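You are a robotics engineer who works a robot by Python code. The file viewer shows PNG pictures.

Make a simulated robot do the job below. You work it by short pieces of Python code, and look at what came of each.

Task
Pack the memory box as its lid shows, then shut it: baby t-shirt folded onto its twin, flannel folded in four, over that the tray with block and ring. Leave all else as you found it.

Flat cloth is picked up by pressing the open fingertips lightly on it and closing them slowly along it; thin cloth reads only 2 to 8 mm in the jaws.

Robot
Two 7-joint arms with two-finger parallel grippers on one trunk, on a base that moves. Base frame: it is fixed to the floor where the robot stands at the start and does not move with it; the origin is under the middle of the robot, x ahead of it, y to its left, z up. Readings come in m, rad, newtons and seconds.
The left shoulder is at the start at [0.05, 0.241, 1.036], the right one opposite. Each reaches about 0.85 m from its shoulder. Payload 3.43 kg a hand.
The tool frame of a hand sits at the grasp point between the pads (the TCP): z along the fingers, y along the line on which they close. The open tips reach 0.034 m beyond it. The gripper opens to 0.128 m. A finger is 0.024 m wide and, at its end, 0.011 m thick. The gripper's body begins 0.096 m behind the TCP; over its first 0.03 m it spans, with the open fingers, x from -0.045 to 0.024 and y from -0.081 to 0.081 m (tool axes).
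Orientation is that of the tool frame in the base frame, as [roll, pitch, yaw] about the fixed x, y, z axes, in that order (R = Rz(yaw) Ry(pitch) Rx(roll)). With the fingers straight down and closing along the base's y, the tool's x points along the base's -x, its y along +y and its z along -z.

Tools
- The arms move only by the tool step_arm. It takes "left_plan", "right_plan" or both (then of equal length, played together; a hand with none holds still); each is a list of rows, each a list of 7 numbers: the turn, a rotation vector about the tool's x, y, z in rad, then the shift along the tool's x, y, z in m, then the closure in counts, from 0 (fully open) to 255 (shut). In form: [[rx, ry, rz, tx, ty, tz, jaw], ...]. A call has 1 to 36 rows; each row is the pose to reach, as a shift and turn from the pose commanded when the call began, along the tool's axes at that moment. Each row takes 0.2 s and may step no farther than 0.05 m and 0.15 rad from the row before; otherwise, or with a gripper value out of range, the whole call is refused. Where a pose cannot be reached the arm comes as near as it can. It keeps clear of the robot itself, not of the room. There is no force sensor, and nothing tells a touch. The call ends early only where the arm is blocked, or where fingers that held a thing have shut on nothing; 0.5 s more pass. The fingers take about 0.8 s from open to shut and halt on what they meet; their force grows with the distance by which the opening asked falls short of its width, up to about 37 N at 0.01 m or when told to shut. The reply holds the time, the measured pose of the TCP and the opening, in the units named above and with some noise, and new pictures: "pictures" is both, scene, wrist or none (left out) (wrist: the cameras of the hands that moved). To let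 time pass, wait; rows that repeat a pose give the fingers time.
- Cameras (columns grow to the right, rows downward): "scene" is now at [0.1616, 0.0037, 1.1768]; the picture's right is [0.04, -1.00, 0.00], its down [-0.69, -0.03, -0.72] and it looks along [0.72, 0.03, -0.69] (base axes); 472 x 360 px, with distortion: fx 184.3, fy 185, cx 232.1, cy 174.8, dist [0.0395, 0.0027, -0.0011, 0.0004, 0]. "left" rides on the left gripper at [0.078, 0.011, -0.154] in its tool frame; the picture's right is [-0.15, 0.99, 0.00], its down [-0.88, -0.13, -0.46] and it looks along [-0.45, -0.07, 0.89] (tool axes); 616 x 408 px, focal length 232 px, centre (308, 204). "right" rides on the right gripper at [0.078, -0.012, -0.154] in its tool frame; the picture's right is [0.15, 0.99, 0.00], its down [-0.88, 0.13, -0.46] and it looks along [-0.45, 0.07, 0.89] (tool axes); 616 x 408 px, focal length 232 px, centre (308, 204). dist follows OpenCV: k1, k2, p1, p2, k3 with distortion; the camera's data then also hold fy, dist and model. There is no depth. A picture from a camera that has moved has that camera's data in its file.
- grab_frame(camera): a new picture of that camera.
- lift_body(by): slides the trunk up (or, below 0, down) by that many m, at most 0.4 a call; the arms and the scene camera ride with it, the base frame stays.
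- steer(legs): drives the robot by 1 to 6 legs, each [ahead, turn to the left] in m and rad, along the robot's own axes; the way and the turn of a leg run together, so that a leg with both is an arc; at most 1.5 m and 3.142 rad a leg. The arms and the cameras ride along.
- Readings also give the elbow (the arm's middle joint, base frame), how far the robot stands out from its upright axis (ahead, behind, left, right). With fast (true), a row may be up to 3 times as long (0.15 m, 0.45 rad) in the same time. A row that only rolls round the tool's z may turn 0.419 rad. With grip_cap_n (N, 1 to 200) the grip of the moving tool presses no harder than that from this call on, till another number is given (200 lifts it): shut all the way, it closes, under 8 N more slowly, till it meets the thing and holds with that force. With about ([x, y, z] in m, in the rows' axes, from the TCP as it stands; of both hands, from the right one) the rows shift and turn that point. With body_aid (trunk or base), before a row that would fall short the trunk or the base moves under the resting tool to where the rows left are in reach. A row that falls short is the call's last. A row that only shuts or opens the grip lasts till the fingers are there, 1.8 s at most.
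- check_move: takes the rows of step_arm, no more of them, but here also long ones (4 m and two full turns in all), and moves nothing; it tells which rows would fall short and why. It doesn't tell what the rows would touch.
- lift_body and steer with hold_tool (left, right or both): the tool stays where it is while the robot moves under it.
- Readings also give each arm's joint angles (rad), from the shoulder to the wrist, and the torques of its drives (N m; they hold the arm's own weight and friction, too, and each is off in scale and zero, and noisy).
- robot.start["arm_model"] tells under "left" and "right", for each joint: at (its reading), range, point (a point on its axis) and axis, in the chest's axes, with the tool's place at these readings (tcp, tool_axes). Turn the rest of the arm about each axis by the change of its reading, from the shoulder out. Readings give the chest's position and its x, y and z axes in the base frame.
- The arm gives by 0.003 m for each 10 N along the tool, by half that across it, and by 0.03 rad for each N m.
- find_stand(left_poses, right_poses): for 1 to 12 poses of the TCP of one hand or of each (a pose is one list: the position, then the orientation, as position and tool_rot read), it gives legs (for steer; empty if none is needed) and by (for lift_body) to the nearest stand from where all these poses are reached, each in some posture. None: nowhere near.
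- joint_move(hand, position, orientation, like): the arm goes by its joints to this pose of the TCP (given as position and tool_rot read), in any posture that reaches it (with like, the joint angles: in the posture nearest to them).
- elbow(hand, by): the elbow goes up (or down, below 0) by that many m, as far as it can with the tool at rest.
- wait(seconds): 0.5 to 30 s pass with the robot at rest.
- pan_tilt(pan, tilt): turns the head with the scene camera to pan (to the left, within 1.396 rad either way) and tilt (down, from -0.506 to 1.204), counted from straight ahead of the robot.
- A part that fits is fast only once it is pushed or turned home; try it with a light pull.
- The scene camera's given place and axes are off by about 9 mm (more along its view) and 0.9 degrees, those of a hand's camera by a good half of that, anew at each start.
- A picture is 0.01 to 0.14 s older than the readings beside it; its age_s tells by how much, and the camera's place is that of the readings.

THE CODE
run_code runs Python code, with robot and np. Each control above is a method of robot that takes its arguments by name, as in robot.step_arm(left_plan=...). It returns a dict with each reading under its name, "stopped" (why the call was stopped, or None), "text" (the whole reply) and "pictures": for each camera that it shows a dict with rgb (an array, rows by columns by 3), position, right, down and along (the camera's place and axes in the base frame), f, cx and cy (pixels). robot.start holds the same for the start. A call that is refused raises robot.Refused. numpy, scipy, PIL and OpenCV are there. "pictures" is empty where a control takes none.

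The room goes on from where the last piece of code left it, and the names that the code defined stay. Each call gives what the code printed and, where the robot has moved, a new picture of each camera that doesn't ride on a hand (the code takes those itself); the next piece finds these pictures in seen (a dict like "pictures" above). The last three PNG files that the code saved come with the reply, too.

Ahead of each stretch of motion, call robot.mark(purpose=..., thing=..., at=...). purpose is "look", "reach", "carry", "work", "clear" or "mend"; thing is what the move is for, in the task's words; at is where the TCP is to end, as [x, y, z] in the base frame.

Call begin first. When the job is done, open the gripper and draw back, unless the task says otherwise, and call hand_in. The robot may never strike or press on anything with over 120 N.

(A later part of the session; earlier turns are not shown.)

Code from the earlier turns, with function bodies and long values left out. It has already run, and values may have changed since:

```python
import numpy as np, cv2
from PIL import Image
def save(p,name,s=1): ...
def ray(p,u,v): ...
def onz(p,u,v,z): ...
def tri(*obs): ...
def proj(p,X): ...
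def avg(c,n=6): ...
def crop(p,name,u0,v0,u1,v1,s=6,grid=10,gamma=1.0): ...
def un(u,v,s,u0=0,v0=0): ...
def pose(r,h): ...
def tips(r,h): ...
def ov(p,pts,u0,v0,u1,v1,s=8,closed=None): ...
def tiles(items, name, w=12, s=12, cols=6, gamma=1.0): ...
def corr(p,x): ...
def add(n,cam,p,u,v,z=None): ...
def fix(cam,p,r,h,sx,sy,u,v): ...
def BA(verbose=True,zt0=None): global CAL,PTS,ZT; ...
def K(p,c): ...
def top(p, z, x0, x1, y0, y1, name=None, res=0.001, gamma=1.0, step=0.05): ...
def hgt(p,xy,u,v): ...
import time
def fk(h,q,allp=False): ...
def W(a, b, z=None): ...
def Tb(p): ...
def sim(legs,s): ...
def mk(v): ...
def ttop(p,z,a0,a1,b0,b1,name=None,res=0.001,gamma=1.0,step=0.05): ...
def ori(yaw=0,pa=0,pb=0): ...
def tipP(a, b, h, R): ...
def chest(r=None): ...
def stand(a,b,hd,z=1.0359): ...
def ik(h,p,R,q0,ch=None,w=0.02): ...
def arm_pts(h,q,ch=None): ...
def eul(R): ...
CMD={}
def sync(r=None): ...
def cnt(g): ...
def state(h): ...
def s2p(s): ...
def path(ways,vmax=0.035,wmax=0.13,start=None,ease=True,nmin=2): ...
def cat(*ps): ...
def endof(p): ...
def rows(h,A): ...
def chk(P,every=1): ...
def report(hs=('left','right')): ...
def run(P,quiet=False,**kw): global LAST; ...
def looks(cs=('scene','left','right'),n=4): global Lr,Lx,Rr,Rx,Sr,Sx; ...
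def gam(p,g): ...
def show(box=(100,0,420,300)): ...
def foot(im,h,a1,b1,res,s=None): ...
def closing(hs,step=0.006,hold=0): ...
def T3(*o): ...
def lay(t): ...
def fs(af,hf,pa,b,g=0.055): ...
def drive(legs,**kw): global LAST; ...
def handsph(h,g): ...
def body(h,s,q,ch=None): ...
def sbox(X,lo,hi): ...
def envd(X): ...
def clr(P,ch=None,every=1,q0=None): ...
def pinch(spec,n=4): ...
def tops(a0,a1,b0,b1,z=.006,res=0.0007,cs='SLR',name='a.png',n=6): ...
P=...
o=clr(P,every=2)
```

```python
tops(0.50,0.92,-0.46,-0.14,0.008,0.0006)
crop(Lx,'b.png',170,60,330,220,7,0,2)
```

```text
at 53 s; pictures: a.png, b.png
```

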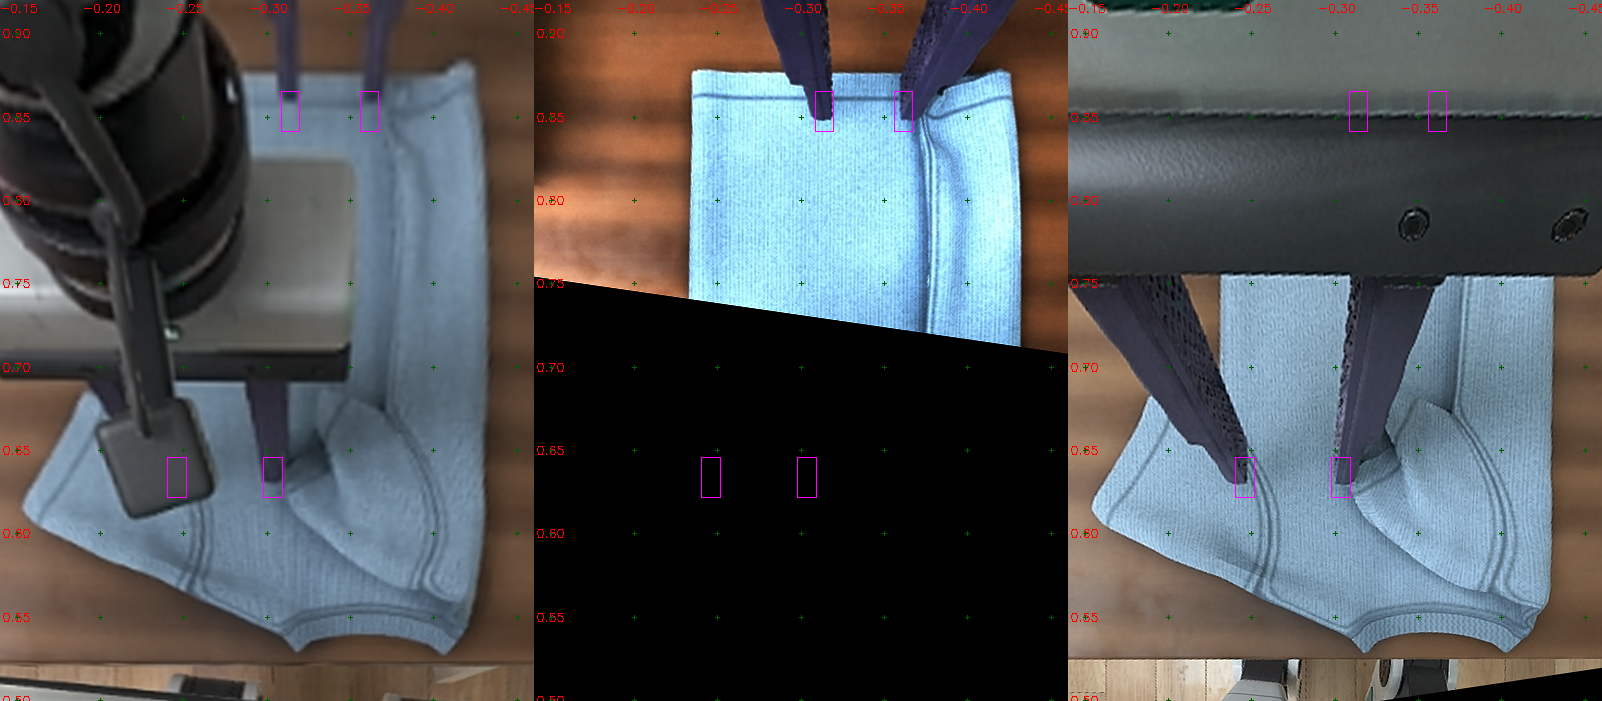

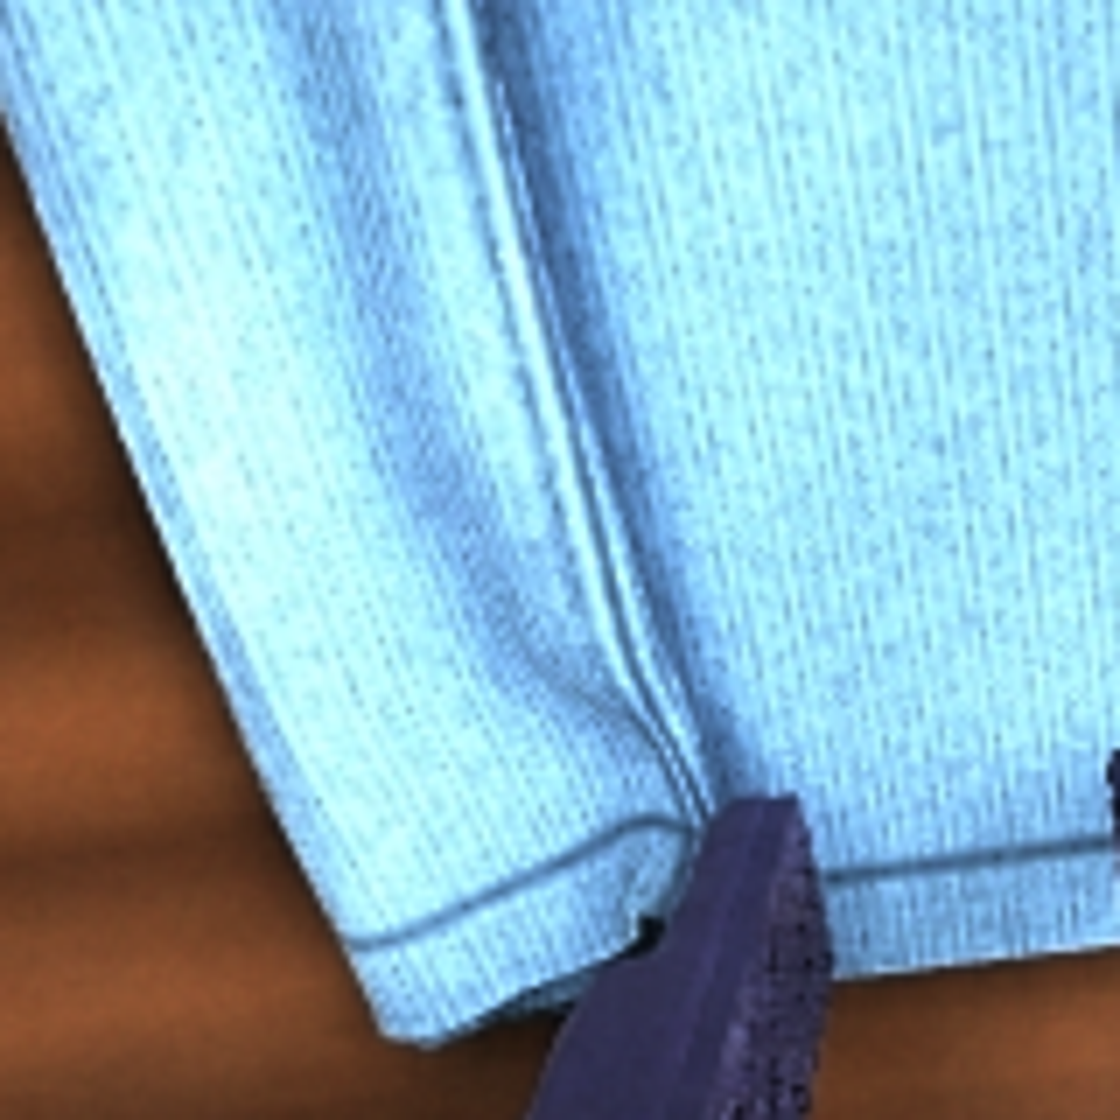

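```python
Pa=path({'left':[(0.85,-0.23,0.06,0,0,0,.034),(0.75,-0.135,0.075,0,0,0,.034),(0.645,-0.155,0.055,0,0,0,.033),(0.634,-0.189,0.018,0,0,0,.033)],
        'right':[(0.645,-0.35,0.06,0,0,0,.042),(0.74,-0.365,0.065,0,0,0,.036),(0.845,-0.33,0.05,0,0,0,.033),(0.853,-0.255,0.018,0,0,0,.032)]},vmax=.04)
o=clr(Pa);print(o[:,1])
robot.mark(purpose="reach",thing="baby t-shirt (left sleeve and hem corner)",at=list(s2p(Pa['left'][-1])[0]))
if o[:,1].min()>.02 and chk(Pa).startswith('every'):
    run(Pa);tops(0.50,0.92,-0.46,-0.12,0.005,0.00065);save(gam(Lx,2),'b.png',2);save(Rx,'c.png',2)
```

```text
min arm-arm 0.062@1 box 0.009@6 lid 0.192@3 wall 0.191@13 ikerr 0.0002@12
[0.0643 0.0624 0.0797 0.0914 0.0966 0.0912 0.0688 0.0642 0.0722 0.111  0.1203 0.1    0.0887 0.0816]
every row is in reach
t 55.9 rows 14 wall 2.6 chest z 1.0368 []
left tip [ 0.6338 -0.1894  0.018 ] err [-0.0003 -0.0003  0.    ] rot 0.004 gap 0.0334 q [2.176, 0.775, -2.063, 2.442, 1.82, -1.227, 1.616] tq [7.69, -1.82, 4.35, -1.24] elb [0.6263 0.0964 1.162 ]
right tip [ 0.8532 -0.2555  0.0178] err [ 0.0003 -0.0004 -0.0002] rot 0.004 gap 0.0338 q [1.719, -0.311, -1.759, 0.737, -1.302, 1.524, -2.213] tq [15.92, 1.03, 3.88, -2.28] elb [ 0.6584 -0.4835  1.076 ]
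at 56 s; pictures: scene, a.png, b.png, c.png
```

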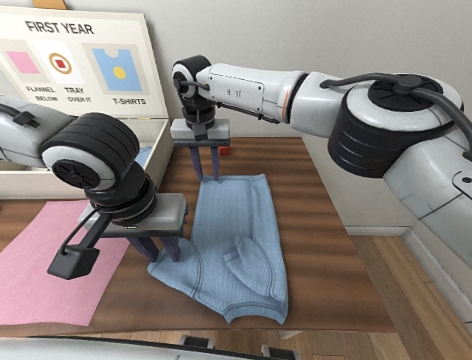

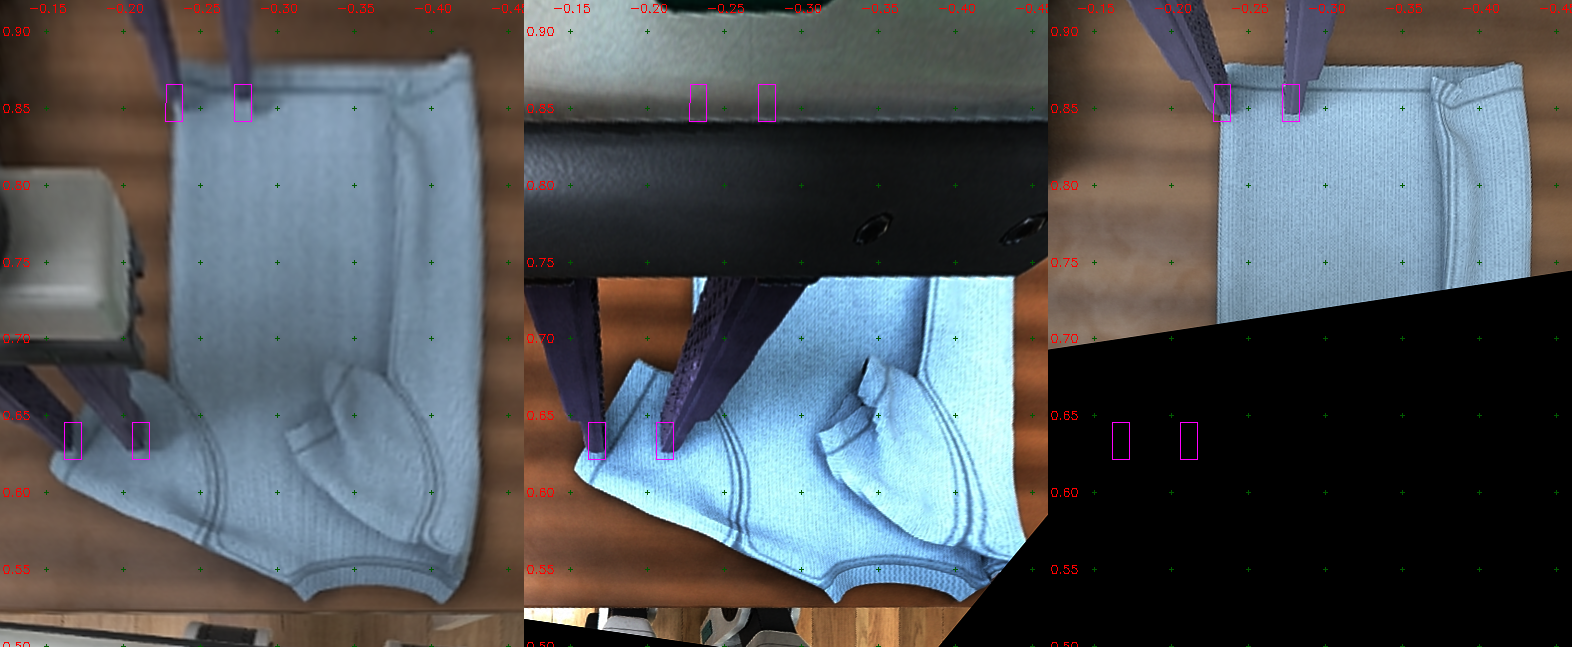

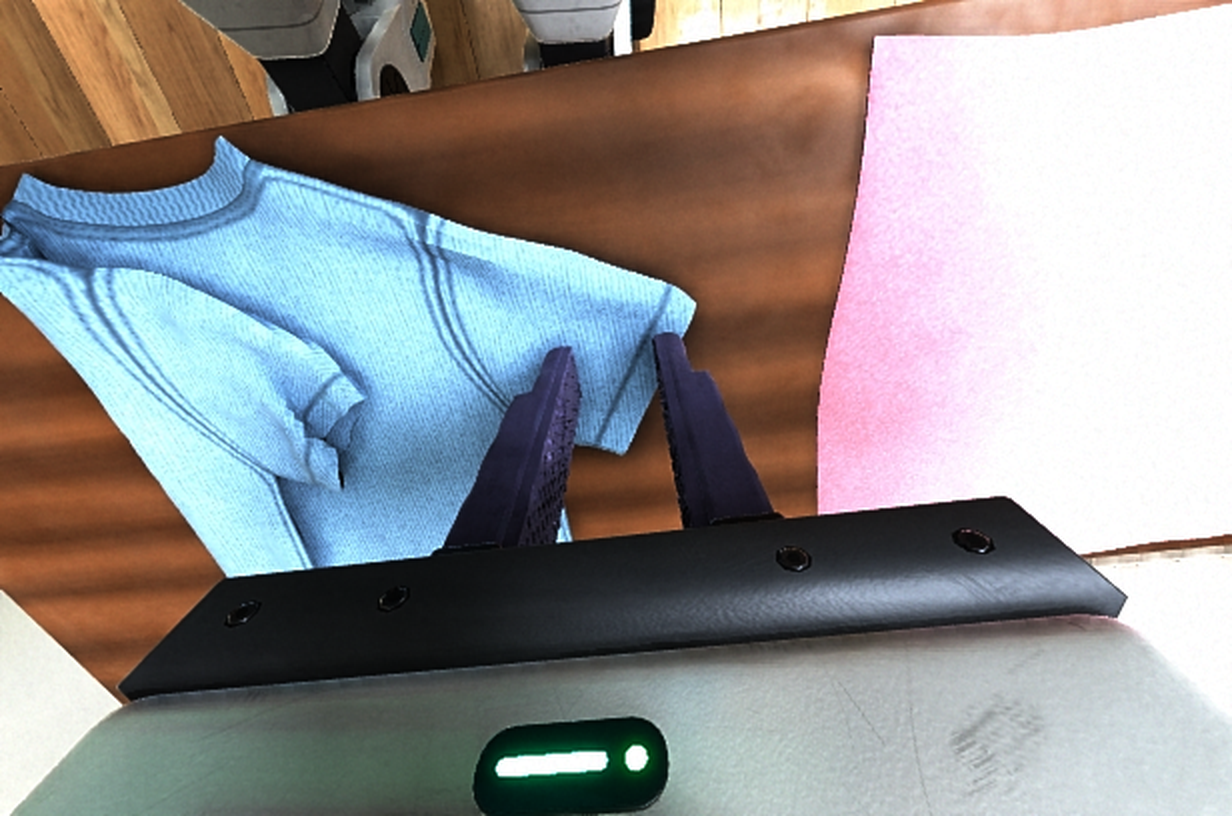

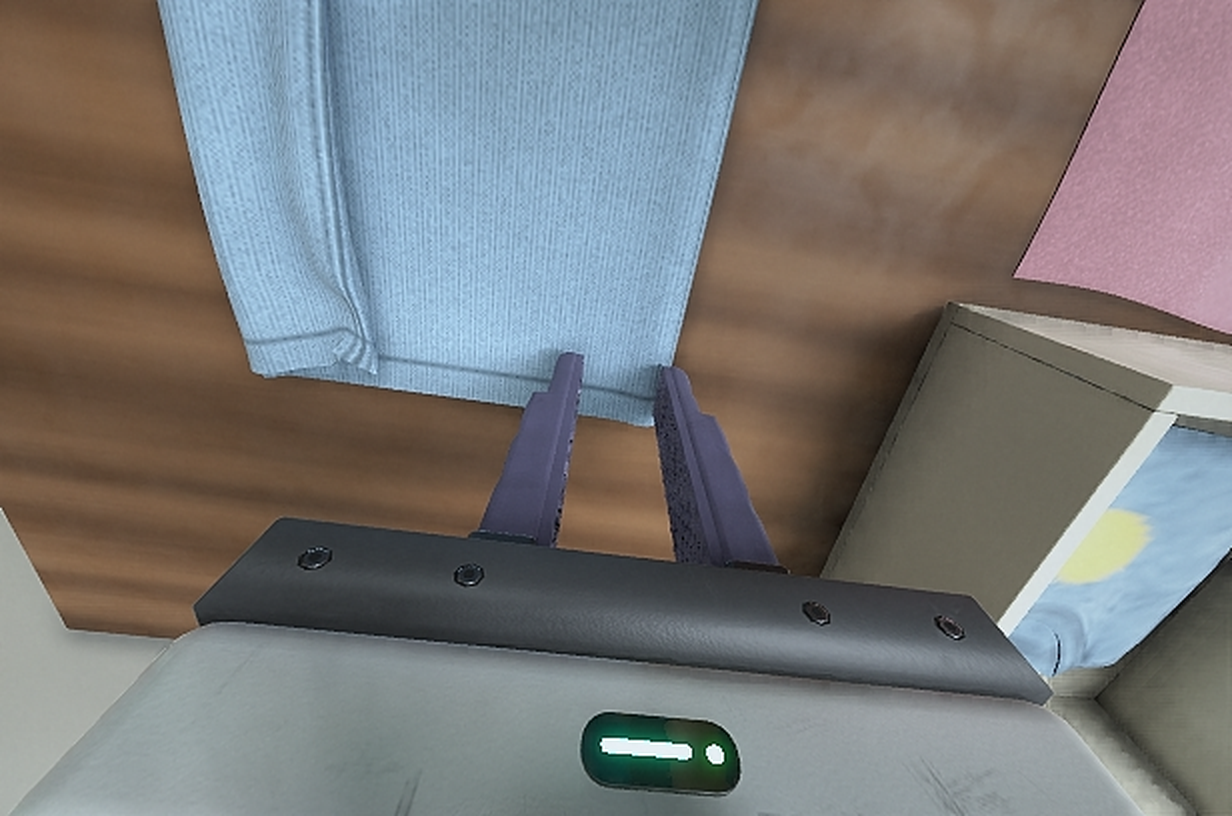

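```python
def safe(P,aa=.02,box=.004,lid=.01,every=2):
    o=clr(P,every=every)
    ok=o[:,1].min()>aa and o[:,2].min()>box and o[:,3].min()>lid and o[:,4].min()>.01
    if not ok: print('NOT SAFE',o)
    return ok and chk(P,1 if len(next(iter(P.values())))<=36 else 3).startswith('every')
sL=(0.634,-0.189,0.001,0,0,0);sR=(0.853,-0.2545,0.001,0,0,0)
P1=path({'left':[sL+(.033,)],'right':[sR+(.032,)]},vmax=.008)
P2=pinch({'left':(sL,.033,(0,-.013)),'right':(sR,.032,(0,-.013))})
P=cat(P1,{h:P1[h][-1:] for h in P1},P2)
robot.mark(purpose="reach",thing="baby t-shirt (left sleeve and hem corner)",at=list(s2p(P['left'][-1])[0]))
if safe(P): run(P)
show((120,100,440,360))
```

```text
min arm-arm 0.081@8 box 0.073@4 lid 0.191@4 wall 0.191@6 ikerr 0.0002@8
every row is in reach
t 58.3 rows 10 wall 50.2 chest z 1.0368 []
left tip [ 0.6343 -0.2008  0.0042] err [0.0003 0.001  0.0032] rot 0.007 gap 0.0044 q [2.126, 0.712, -2.066, 2.421, 1.775, -1.199, 1.669] tq [6.33, -1.62, 3.5, -0.61] elb [0.6422 0.079  1.159 ]
right tip [ 0.8533 -0.2668  0.004 ] err [0.0003 0.0006 0.003 ] rot 0.005 gap 0.0044 q [1.7, -0.258, -1.772, 0.81, -1.318, 1.491, -2.19] tq [12.9, 1.65, 2.68, -1.8] elb [ 0.6631 -0.499   1.071 ]
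at 58 s; pictures: scene, a.png, b.png, c.png
```

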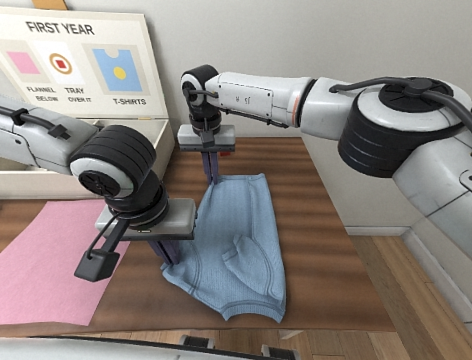

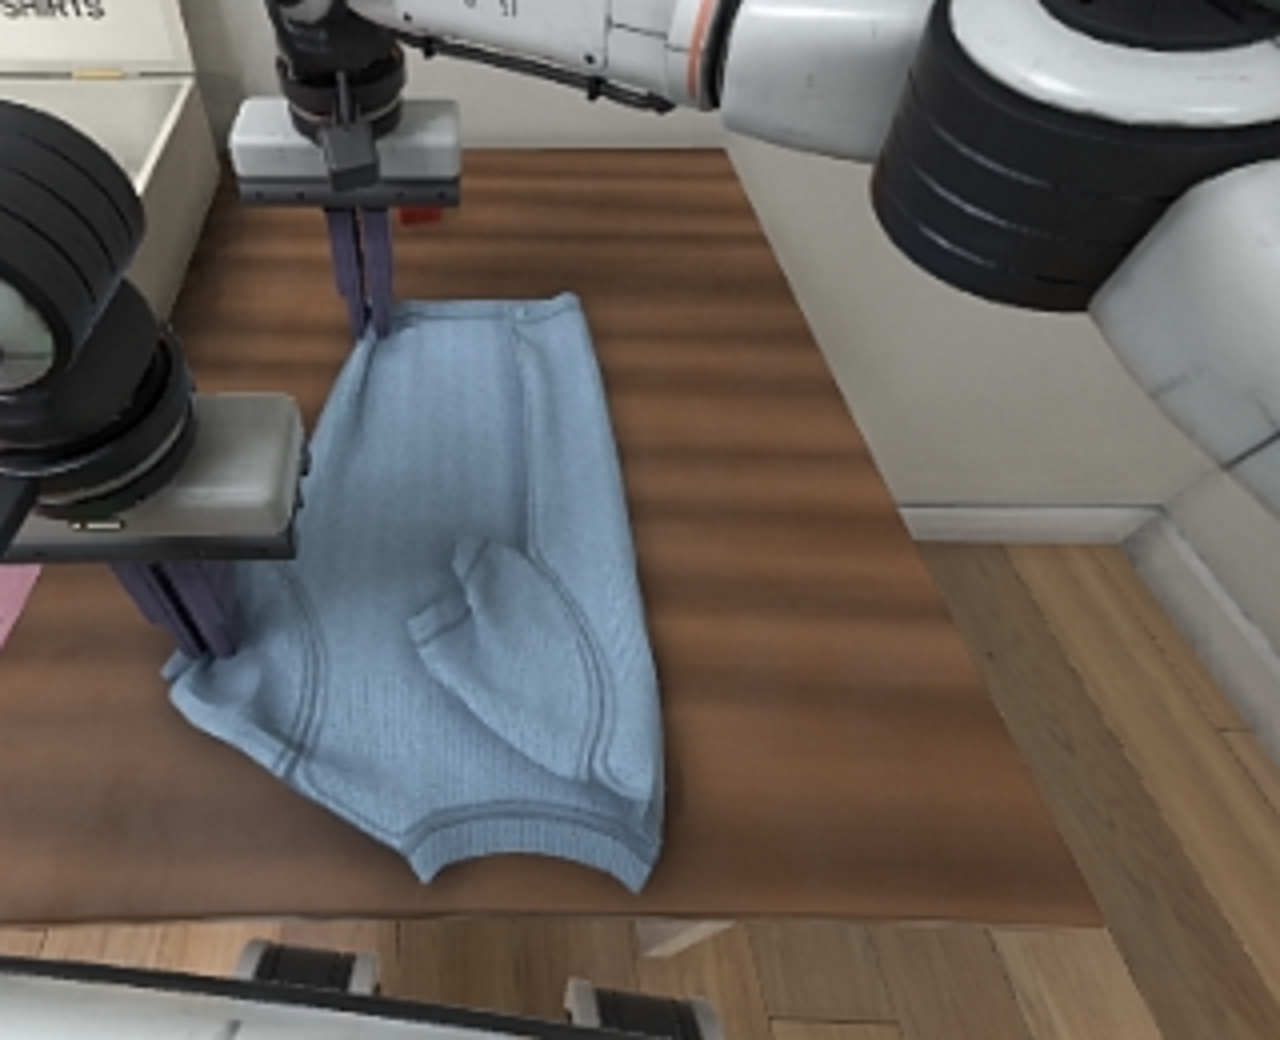

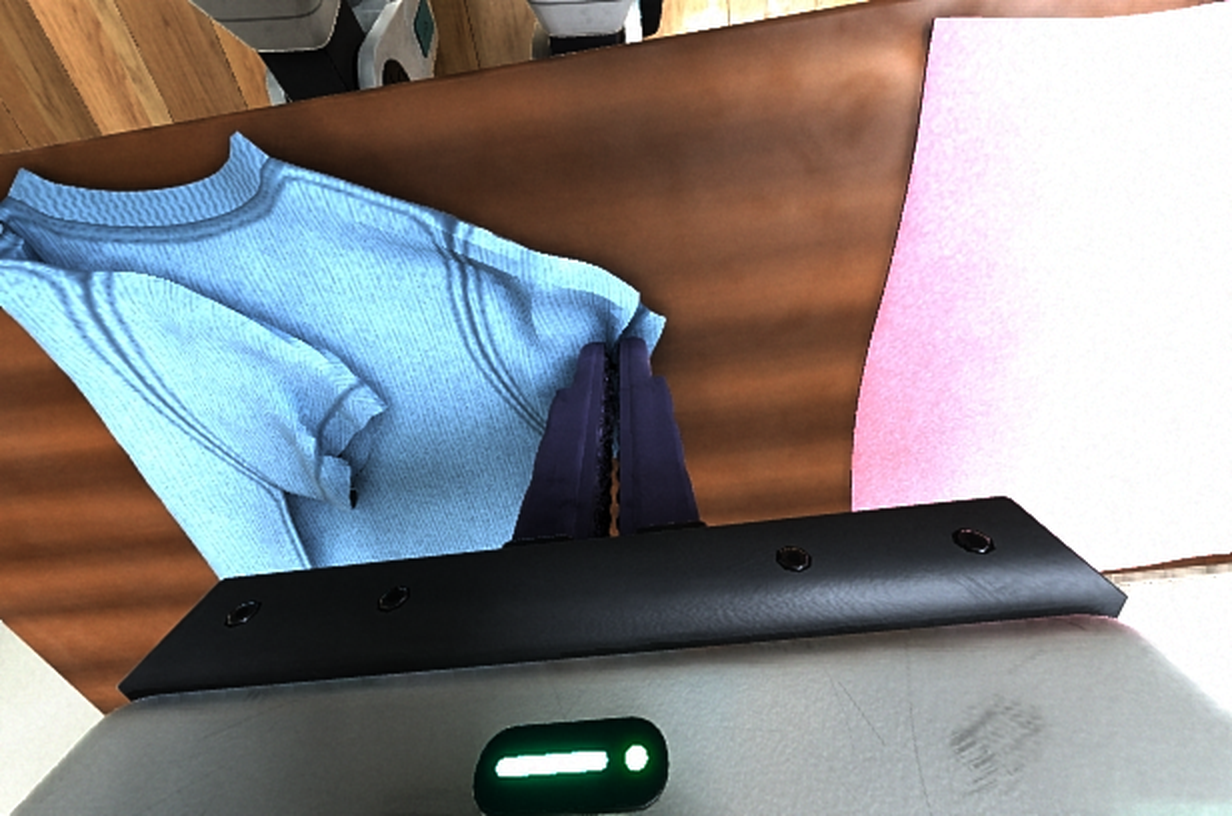

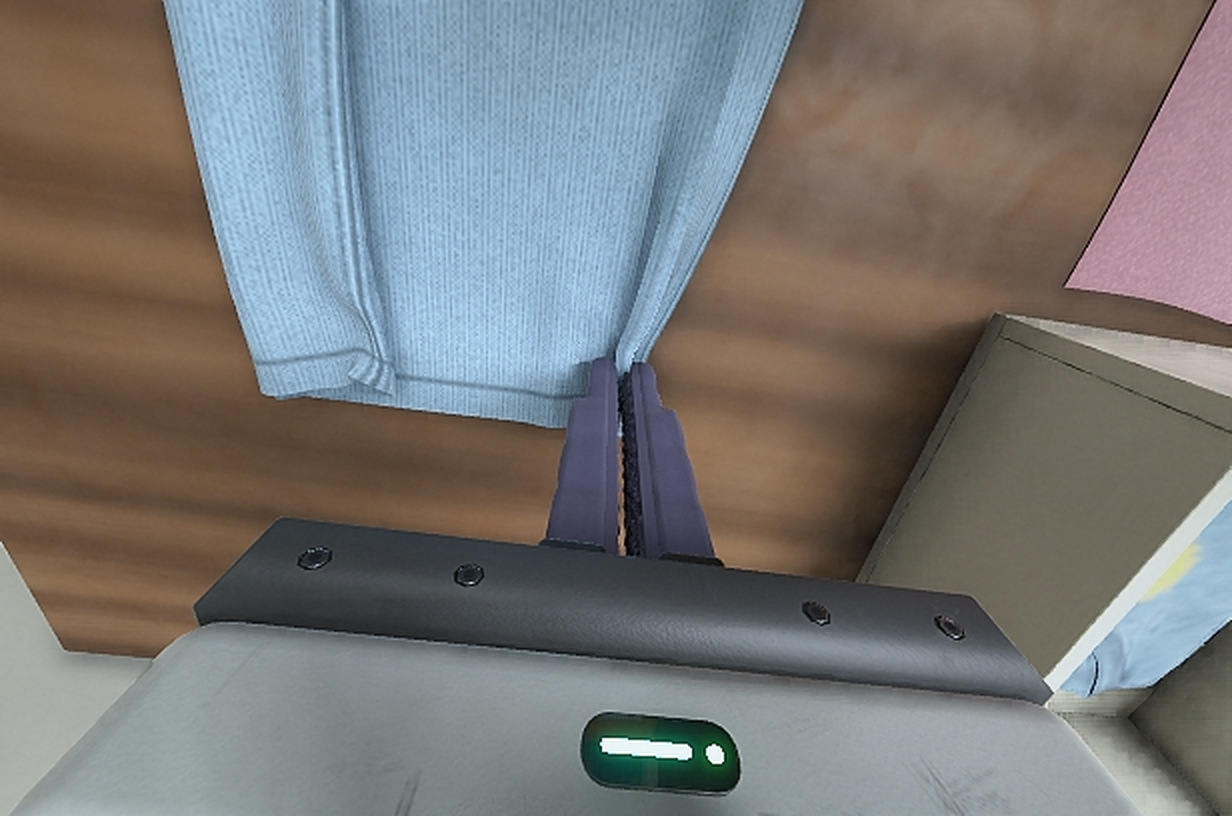

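```python
P=path({'right':[(0.853,-0.267,0.015,0,0,5),(0.853,-0.273,0.026,0,0,14),(0.853,-0.283,0.025,0,0,22),(0.853,-0.292,0.017,0,0,26)],
        'left':[(0.634,-0.222,0.045,0,0,2),(0.634,-0.27,0.073,0,0,6),(0.634,-0.32,0.058,0,0,11),(0.634,-0.349,0.026,0,0,15)]},vmax=.022)
robot.mark(purpose="work",thing="baby t-shirt: fold the left side in",at=list(s2p(P['left'][-1])[0]))
if safe(P):
    run(P);tops(0.50,0.92,-0.46,-0.2,0.008,0.0006,n=3);save(gam(Lx,2),'b.png',2);save(Rx,'c.png',2)
```

```text
min arm-arm 0.061@8 box 0.087@0 lid 0.197@0 wall 0.191@8 ikerr 0.0002@11
every row is in reach
t 61.1 rows 12 wall 56.0 chest z 1.0365 []
right tip [ 0.8533 -0.2926  0.0173] err [ 0.0003 -0.0005  0.0003] rot 0.002 gap 0.0041 q [1.611, 0.211, -1.628, 1.265, -1.239, 1.173, -2.25] tq [15.86, -0.38, 6.24, -1.16] elb [ 0.6636 -0.6438  1.048 ]
left tip [ 0.6338 -0.349   0.0257] err [-0.0002  0.0001 -0.0002] rot 0.005 gap 0.0028 q [2.11, -0.045, -1.918, 1.847, 2.098, -1.367, 1.768] tq [9.85, 3.83, 4.88, -1.77] elb [ 0.6735 -0.1469  1.189 ]
at 61 s; pictures: scene, a.png, b.png, c.png
```

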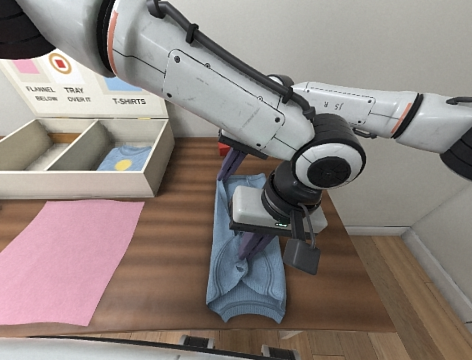

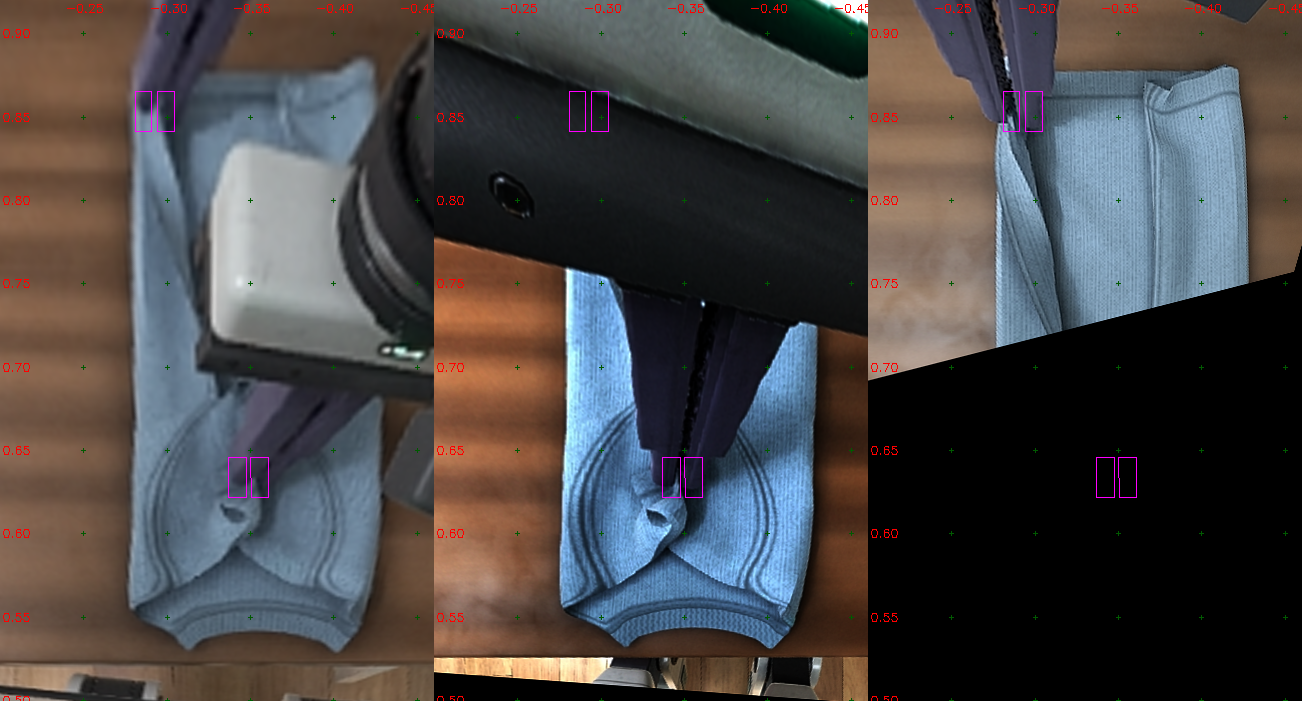

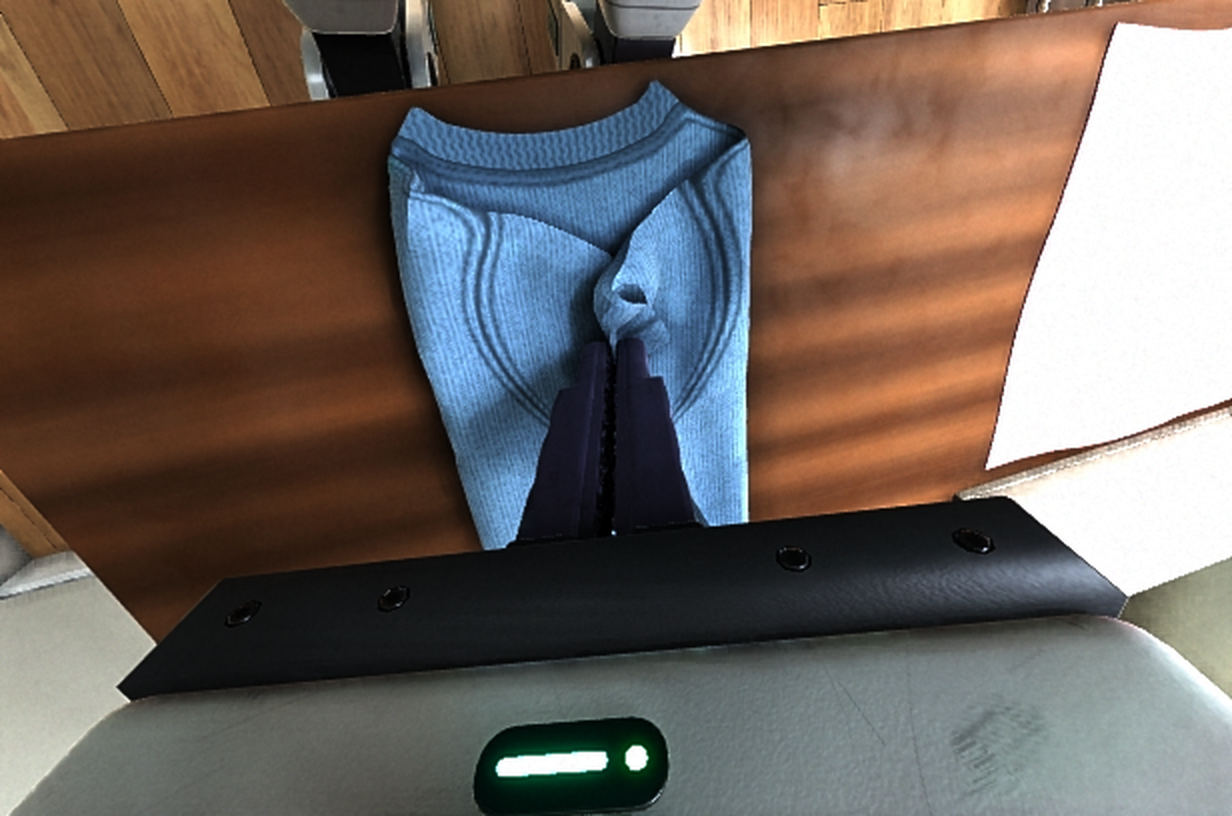

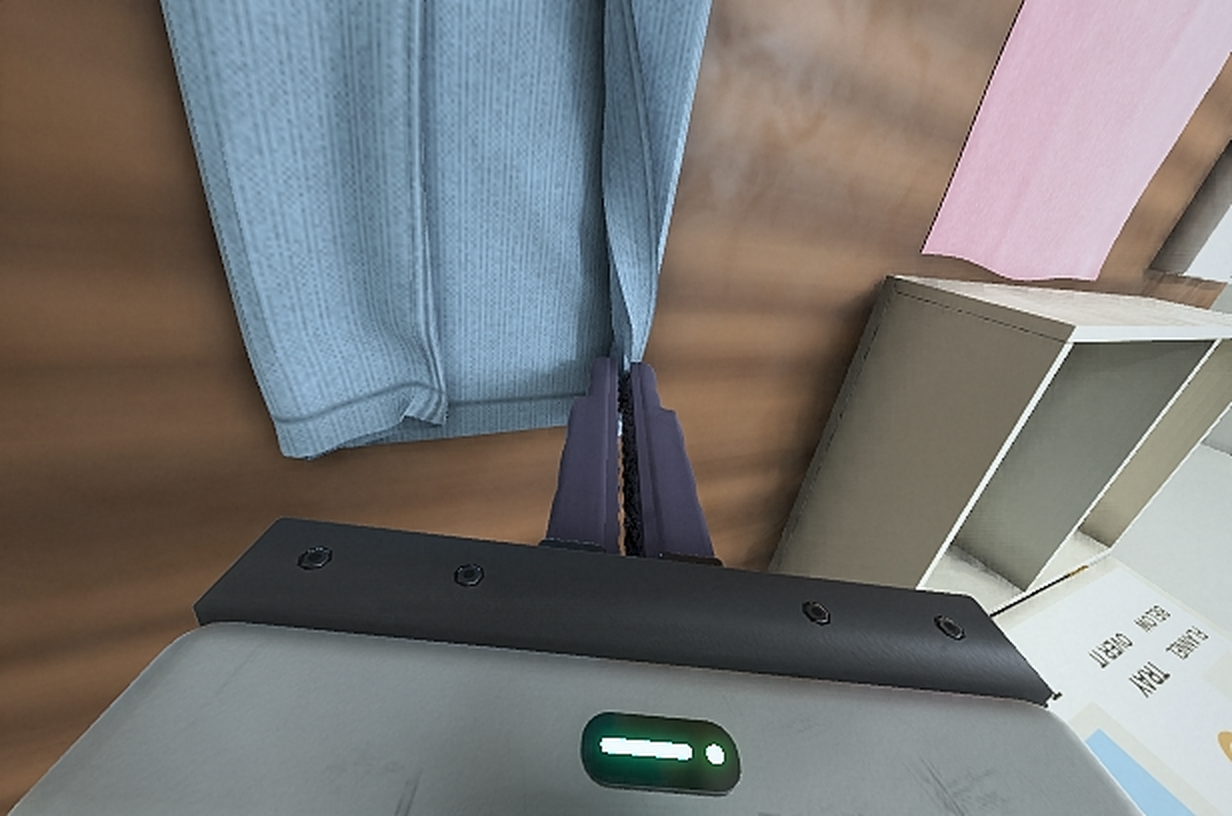

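```python
robot.mark(purpose="work",thing="baby t-shirt: let go and stroke the left flap flat",at=list(W(0.628,-0.41,ZT+.07)))
P0={'right':np.array([[0.853,-0.291,0.017,0,0,19,.022],[0.853,-0.289,0.016,0,0,12,.032],[0.853,-0.287,0.015,0,0,5,.036],[0.853,-0.287,0.013,0,0,0,.036],[0.853,-0.288,0.0125,0,0,0,.036]]),
   'left':np.array([[0.634,-0.348,0.026,0,0,11,.022],[0.633,-0.346,0.026,0,0,7,.038],[0.631,-0.343,0.026,0,0,3,.046],[0.629,-0.342,0.025,0,0,0,.046],[0.628,-0.343,0.024,0,0,0,.046]])}
P1=path({'right':[(0.853,-0.303,0.0125,0,0,0),(0.853,-0.323,0.014,0,0,0),(0.853,-0.343,0.0145,0,0,0),(0.853,-0.356,0.03,0,0,0)],
        'left':[(0.627,-0.361,0.024,0,0,0),(0.626,-0.381,0.025,0,0,0),(0.626,-0.403,0.025,0,0,0),(0.626,-0.415,0.042,0,0,0)]},vmax=.012,wmax=.06,start=endof(P0))
P=cat(P0,P1)
if safe(P): run(P)
time.sleep(.3)
show((120,100,440,360))
```

```text
min arm-arm 0.040@13 box 0.107@4 lid 0.207@4 wall 0.191@0 ikerr 0.0001@4
every row is in reach
t 64.3 rows 14 wall 66.6 chest z 1.0363 []
right tip [ 0.8533 -0.3561  0.0301] err [ 0.0003 -0.0001  0.0001] rot 0.003 gap 0.0361 q [1.775, 0.042, -1.763, 1.133, -1.306, 1.494, -2.182] tq [15.83, -0.23, 5.27, -2.68] elb [ 0.666  -0.5913  1.096 ]
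left tip [ 0.626  -0.4152  0.0424] err [-0.0001 -0.0002  0.0004] rot 0.005 gap 0.0465 q [2.105, -0.007, -1.826, 1.864, 2.04, -1.206, 1.815] tq [10.1, 3.54, 4.95, -2.54] elb [ 0.6755 -0.1366  1.19  ]
at 64 s; pictures: scene, a.png, b.png, c.png
```

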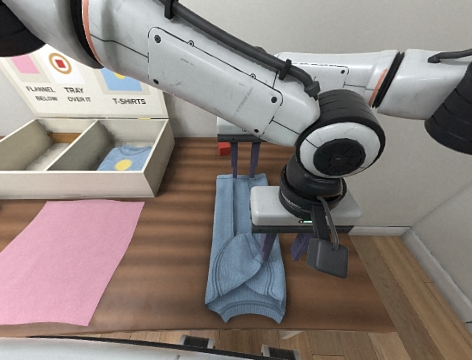

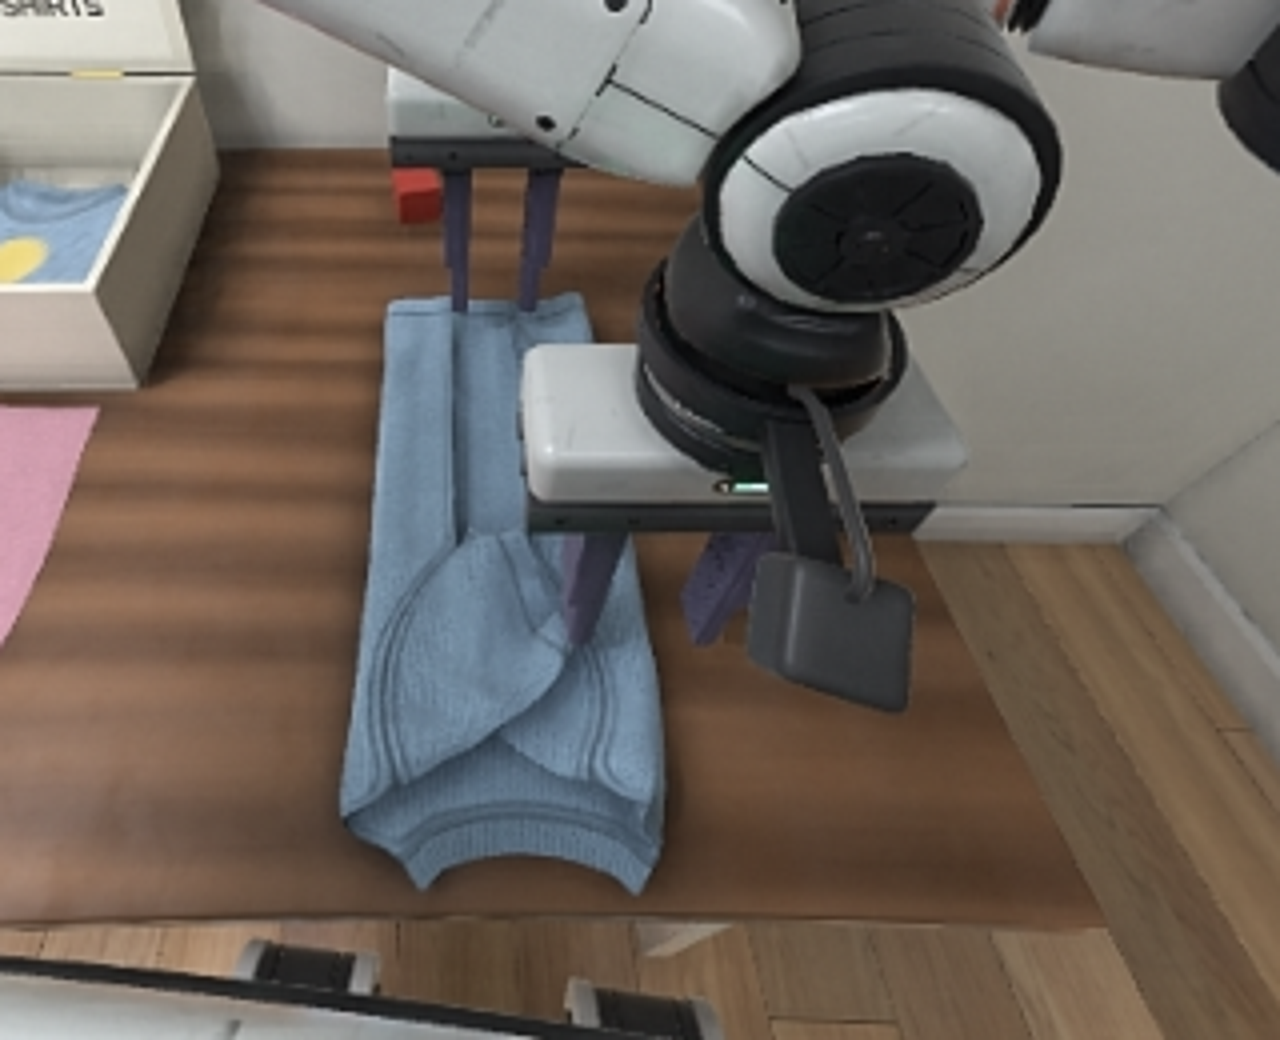

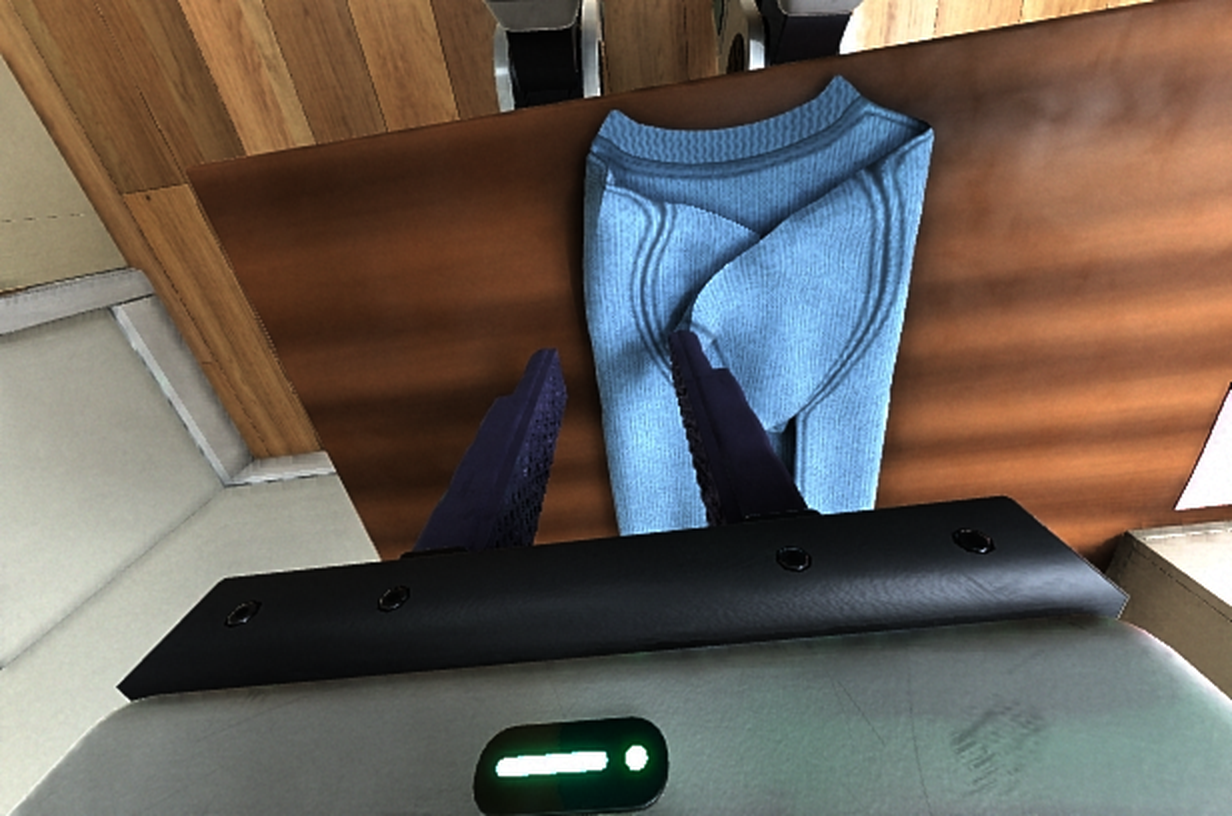

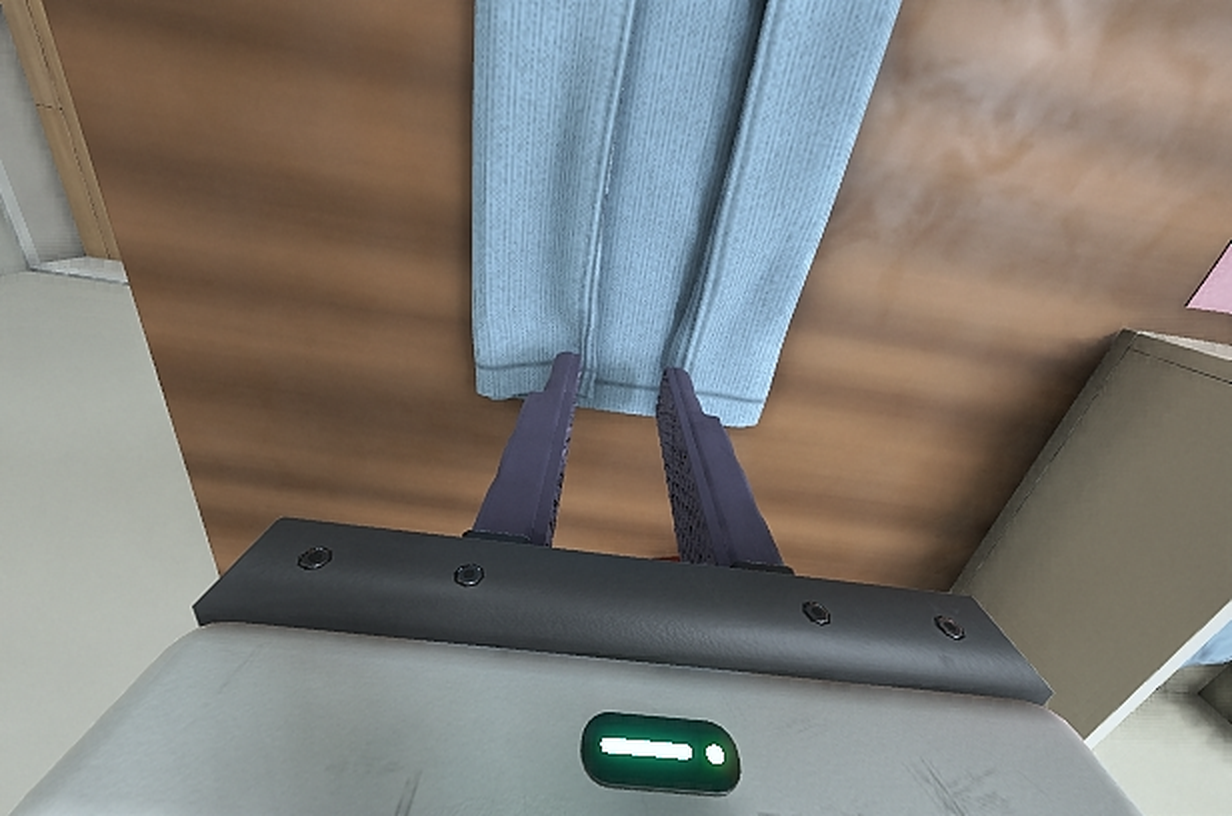

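```python
tops(0.50,0.92,-0.46,-0.2,0.008,0.0006,n=3)
robot.mark(purpose="reach",thing="baby t-shirt (hem)",at=list(W(0.85,-0.303,ZT+.04)))
drive([[-0.055,0.1]])
print(state('left'),state('right'))
for lL,lR in[(7,7),(8,10),(10,12)]:
    Pa=path({'left':[(0.62,-0.27,0.065,-20,0,-2,.046),(0.74,-0.235,0.065,-65,0,-5,.046),(0.849,-0.29,0.035,-90,0,-lL,.046),(0.849,-0.303,0.018,-90,0,-lL,.046)],
        'right':[(0.82,-0.40,0.055,-20,0,3,.04),(0.845,-0.45,0.055,-60,0,8,.046),(0.849,-0.42,0.035,-90,0,lR,.046),(0.849,-0.407,0.018,-90,0,lR,.046)]},vmax=.04,wmax=.14)
    o=clr(Pa);print(o[:,1]);chk(Pa)
```

```text
None base [ 0.2829 -0.3202  1.0363] hd 0.0030000000000000027 t 65.6
[ 0.5805 -0.382   0.0421  6.0395  0.1044  0.1028] [ 0.8003 -0.3006  0.0296  6.0394 -0.0096  0.0907]
min arm-arm 0.003@15 box 0.095@10 lid 0.190@13 wall 0.168@14 ikerr 0.0001@13
[0.0531 0.0601 0.0695 0.0913 0.1025 0.1115 0.1197 0.126  0.129  0.1272 0.1175 0.1004 0.0793 0.0512 0.0195 0.003 ]
every row is in reach
min arm-arm 0.018@15 box 0.095@10 lid 0.188@13 wall 0.168@14 ikerr 0.0001@13
[0.0531 0.0601 0.0695 0.0913 0.1024 0.111  0.1184 0.1241 0.1271 0.1262 0.1192 0.1055 0.0881 0.0639 0.033  0.0176]
every row is in reach
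min arm-arm 0.030@15 box 0.095@10 lid 0.185@13 wall 0.168@14 ikerr 0.0001@13
[0.0532 0.0601 0.0696 0.0914 0.1025 0.1107 0.1177 0.123  0.1259 0.1257 0.1204 0.1098 0.0961 0.0758 0.0457 0.0301]
every row is in reach
at 66 s; pictures: scene, a.png
```

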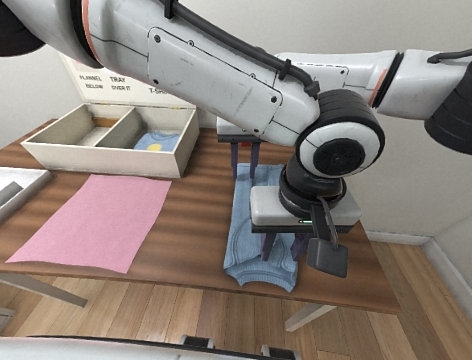

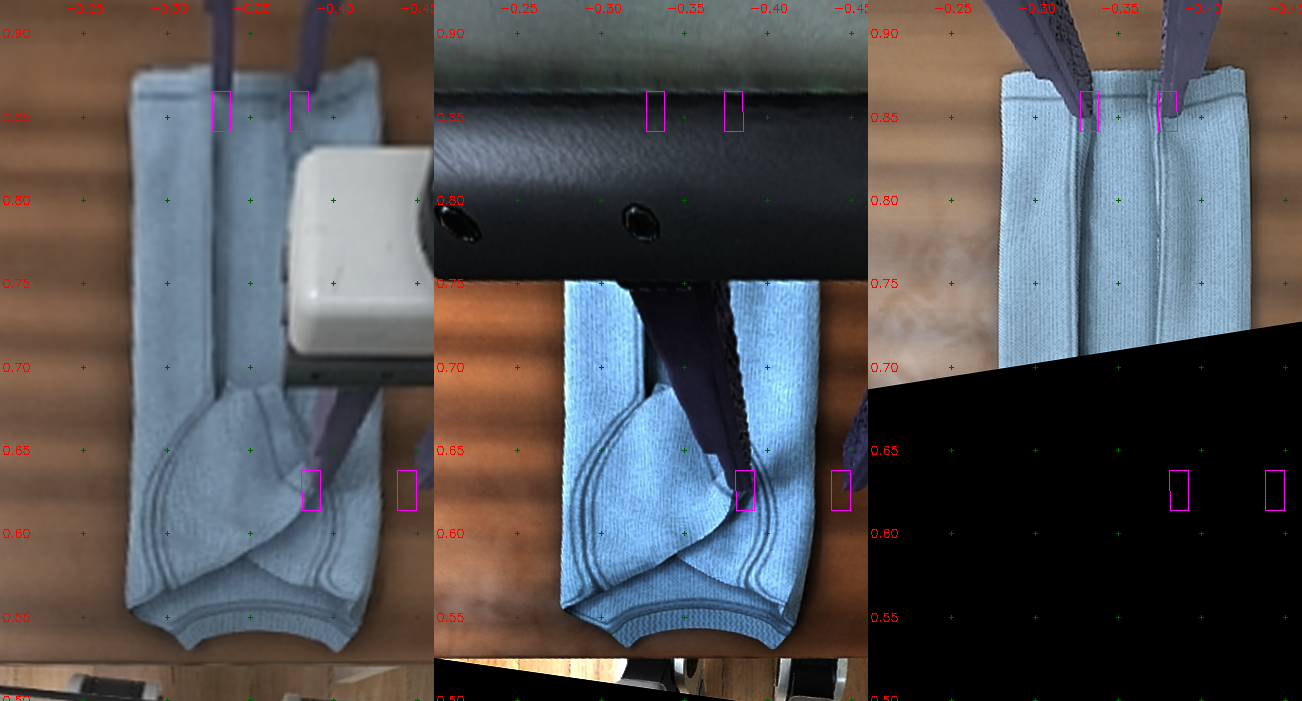

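```python
Pa=path({'left':[(0.62,-0.28,0.065,-20,0,-2,.046),(0.74,-0.245,0.06,-65,0,-5,.046),(0.843,-0.283,0.04,-90,0,-8,.046),(0.848,-0.299,0.022,-90,0,-8,.046)],
        'right':[(0.82,-0.39,0.05,-20,0,3,.04),(0.843,-0.44,0.05,-60,0,7,.046),(0.848,-0.422,0.036,-90,0,9,.046),(0.848,-0.409,0.022,-90,0,9,.046)]},vmax=.04,wmax=.14)
if safe(Pa,aa=.015):
    run(Pa);show((120,80,400,320));tops(0.76,0.92,-0.46,-0.25,0.008,0.0004,n=3,name='a.png')
```

```text
min arm-arm 0.019@15 box 0.104@10 lid 0.193@14 wall 0.169@14 ikerr 0.0002@15
every row is in reach
t 69.4 rows 16 wall 13.1 chest z 1.0364 []
left tip [ 0.8474 -0.2989  0.022 ] err [-0.0006 -0.      0.    ] rot 0.005 gap 0.0465 q [1.71, 0.166, -1.723, 1.052, 1.841, -1.424, -0.709] tq [16.13, 0.74, 5.3, -0.8] elb [ 0.6376 -0.0462  1.077 ]
right tip [ 0.8475 -0.4087  0.0217] err [-0.0003  0.0004 -0.0003] rot 0.006 gap 0.0462 q [1.794, 0.353, -1.866, 1.187, -1.178, 1.347, -0.801] tq [16.57, -0.2, 5.39, -2.19] elb [ 0.6249 -0.649   1.096 ]
at 69 s; pictures: scene, b.png, c.png, a.png
```

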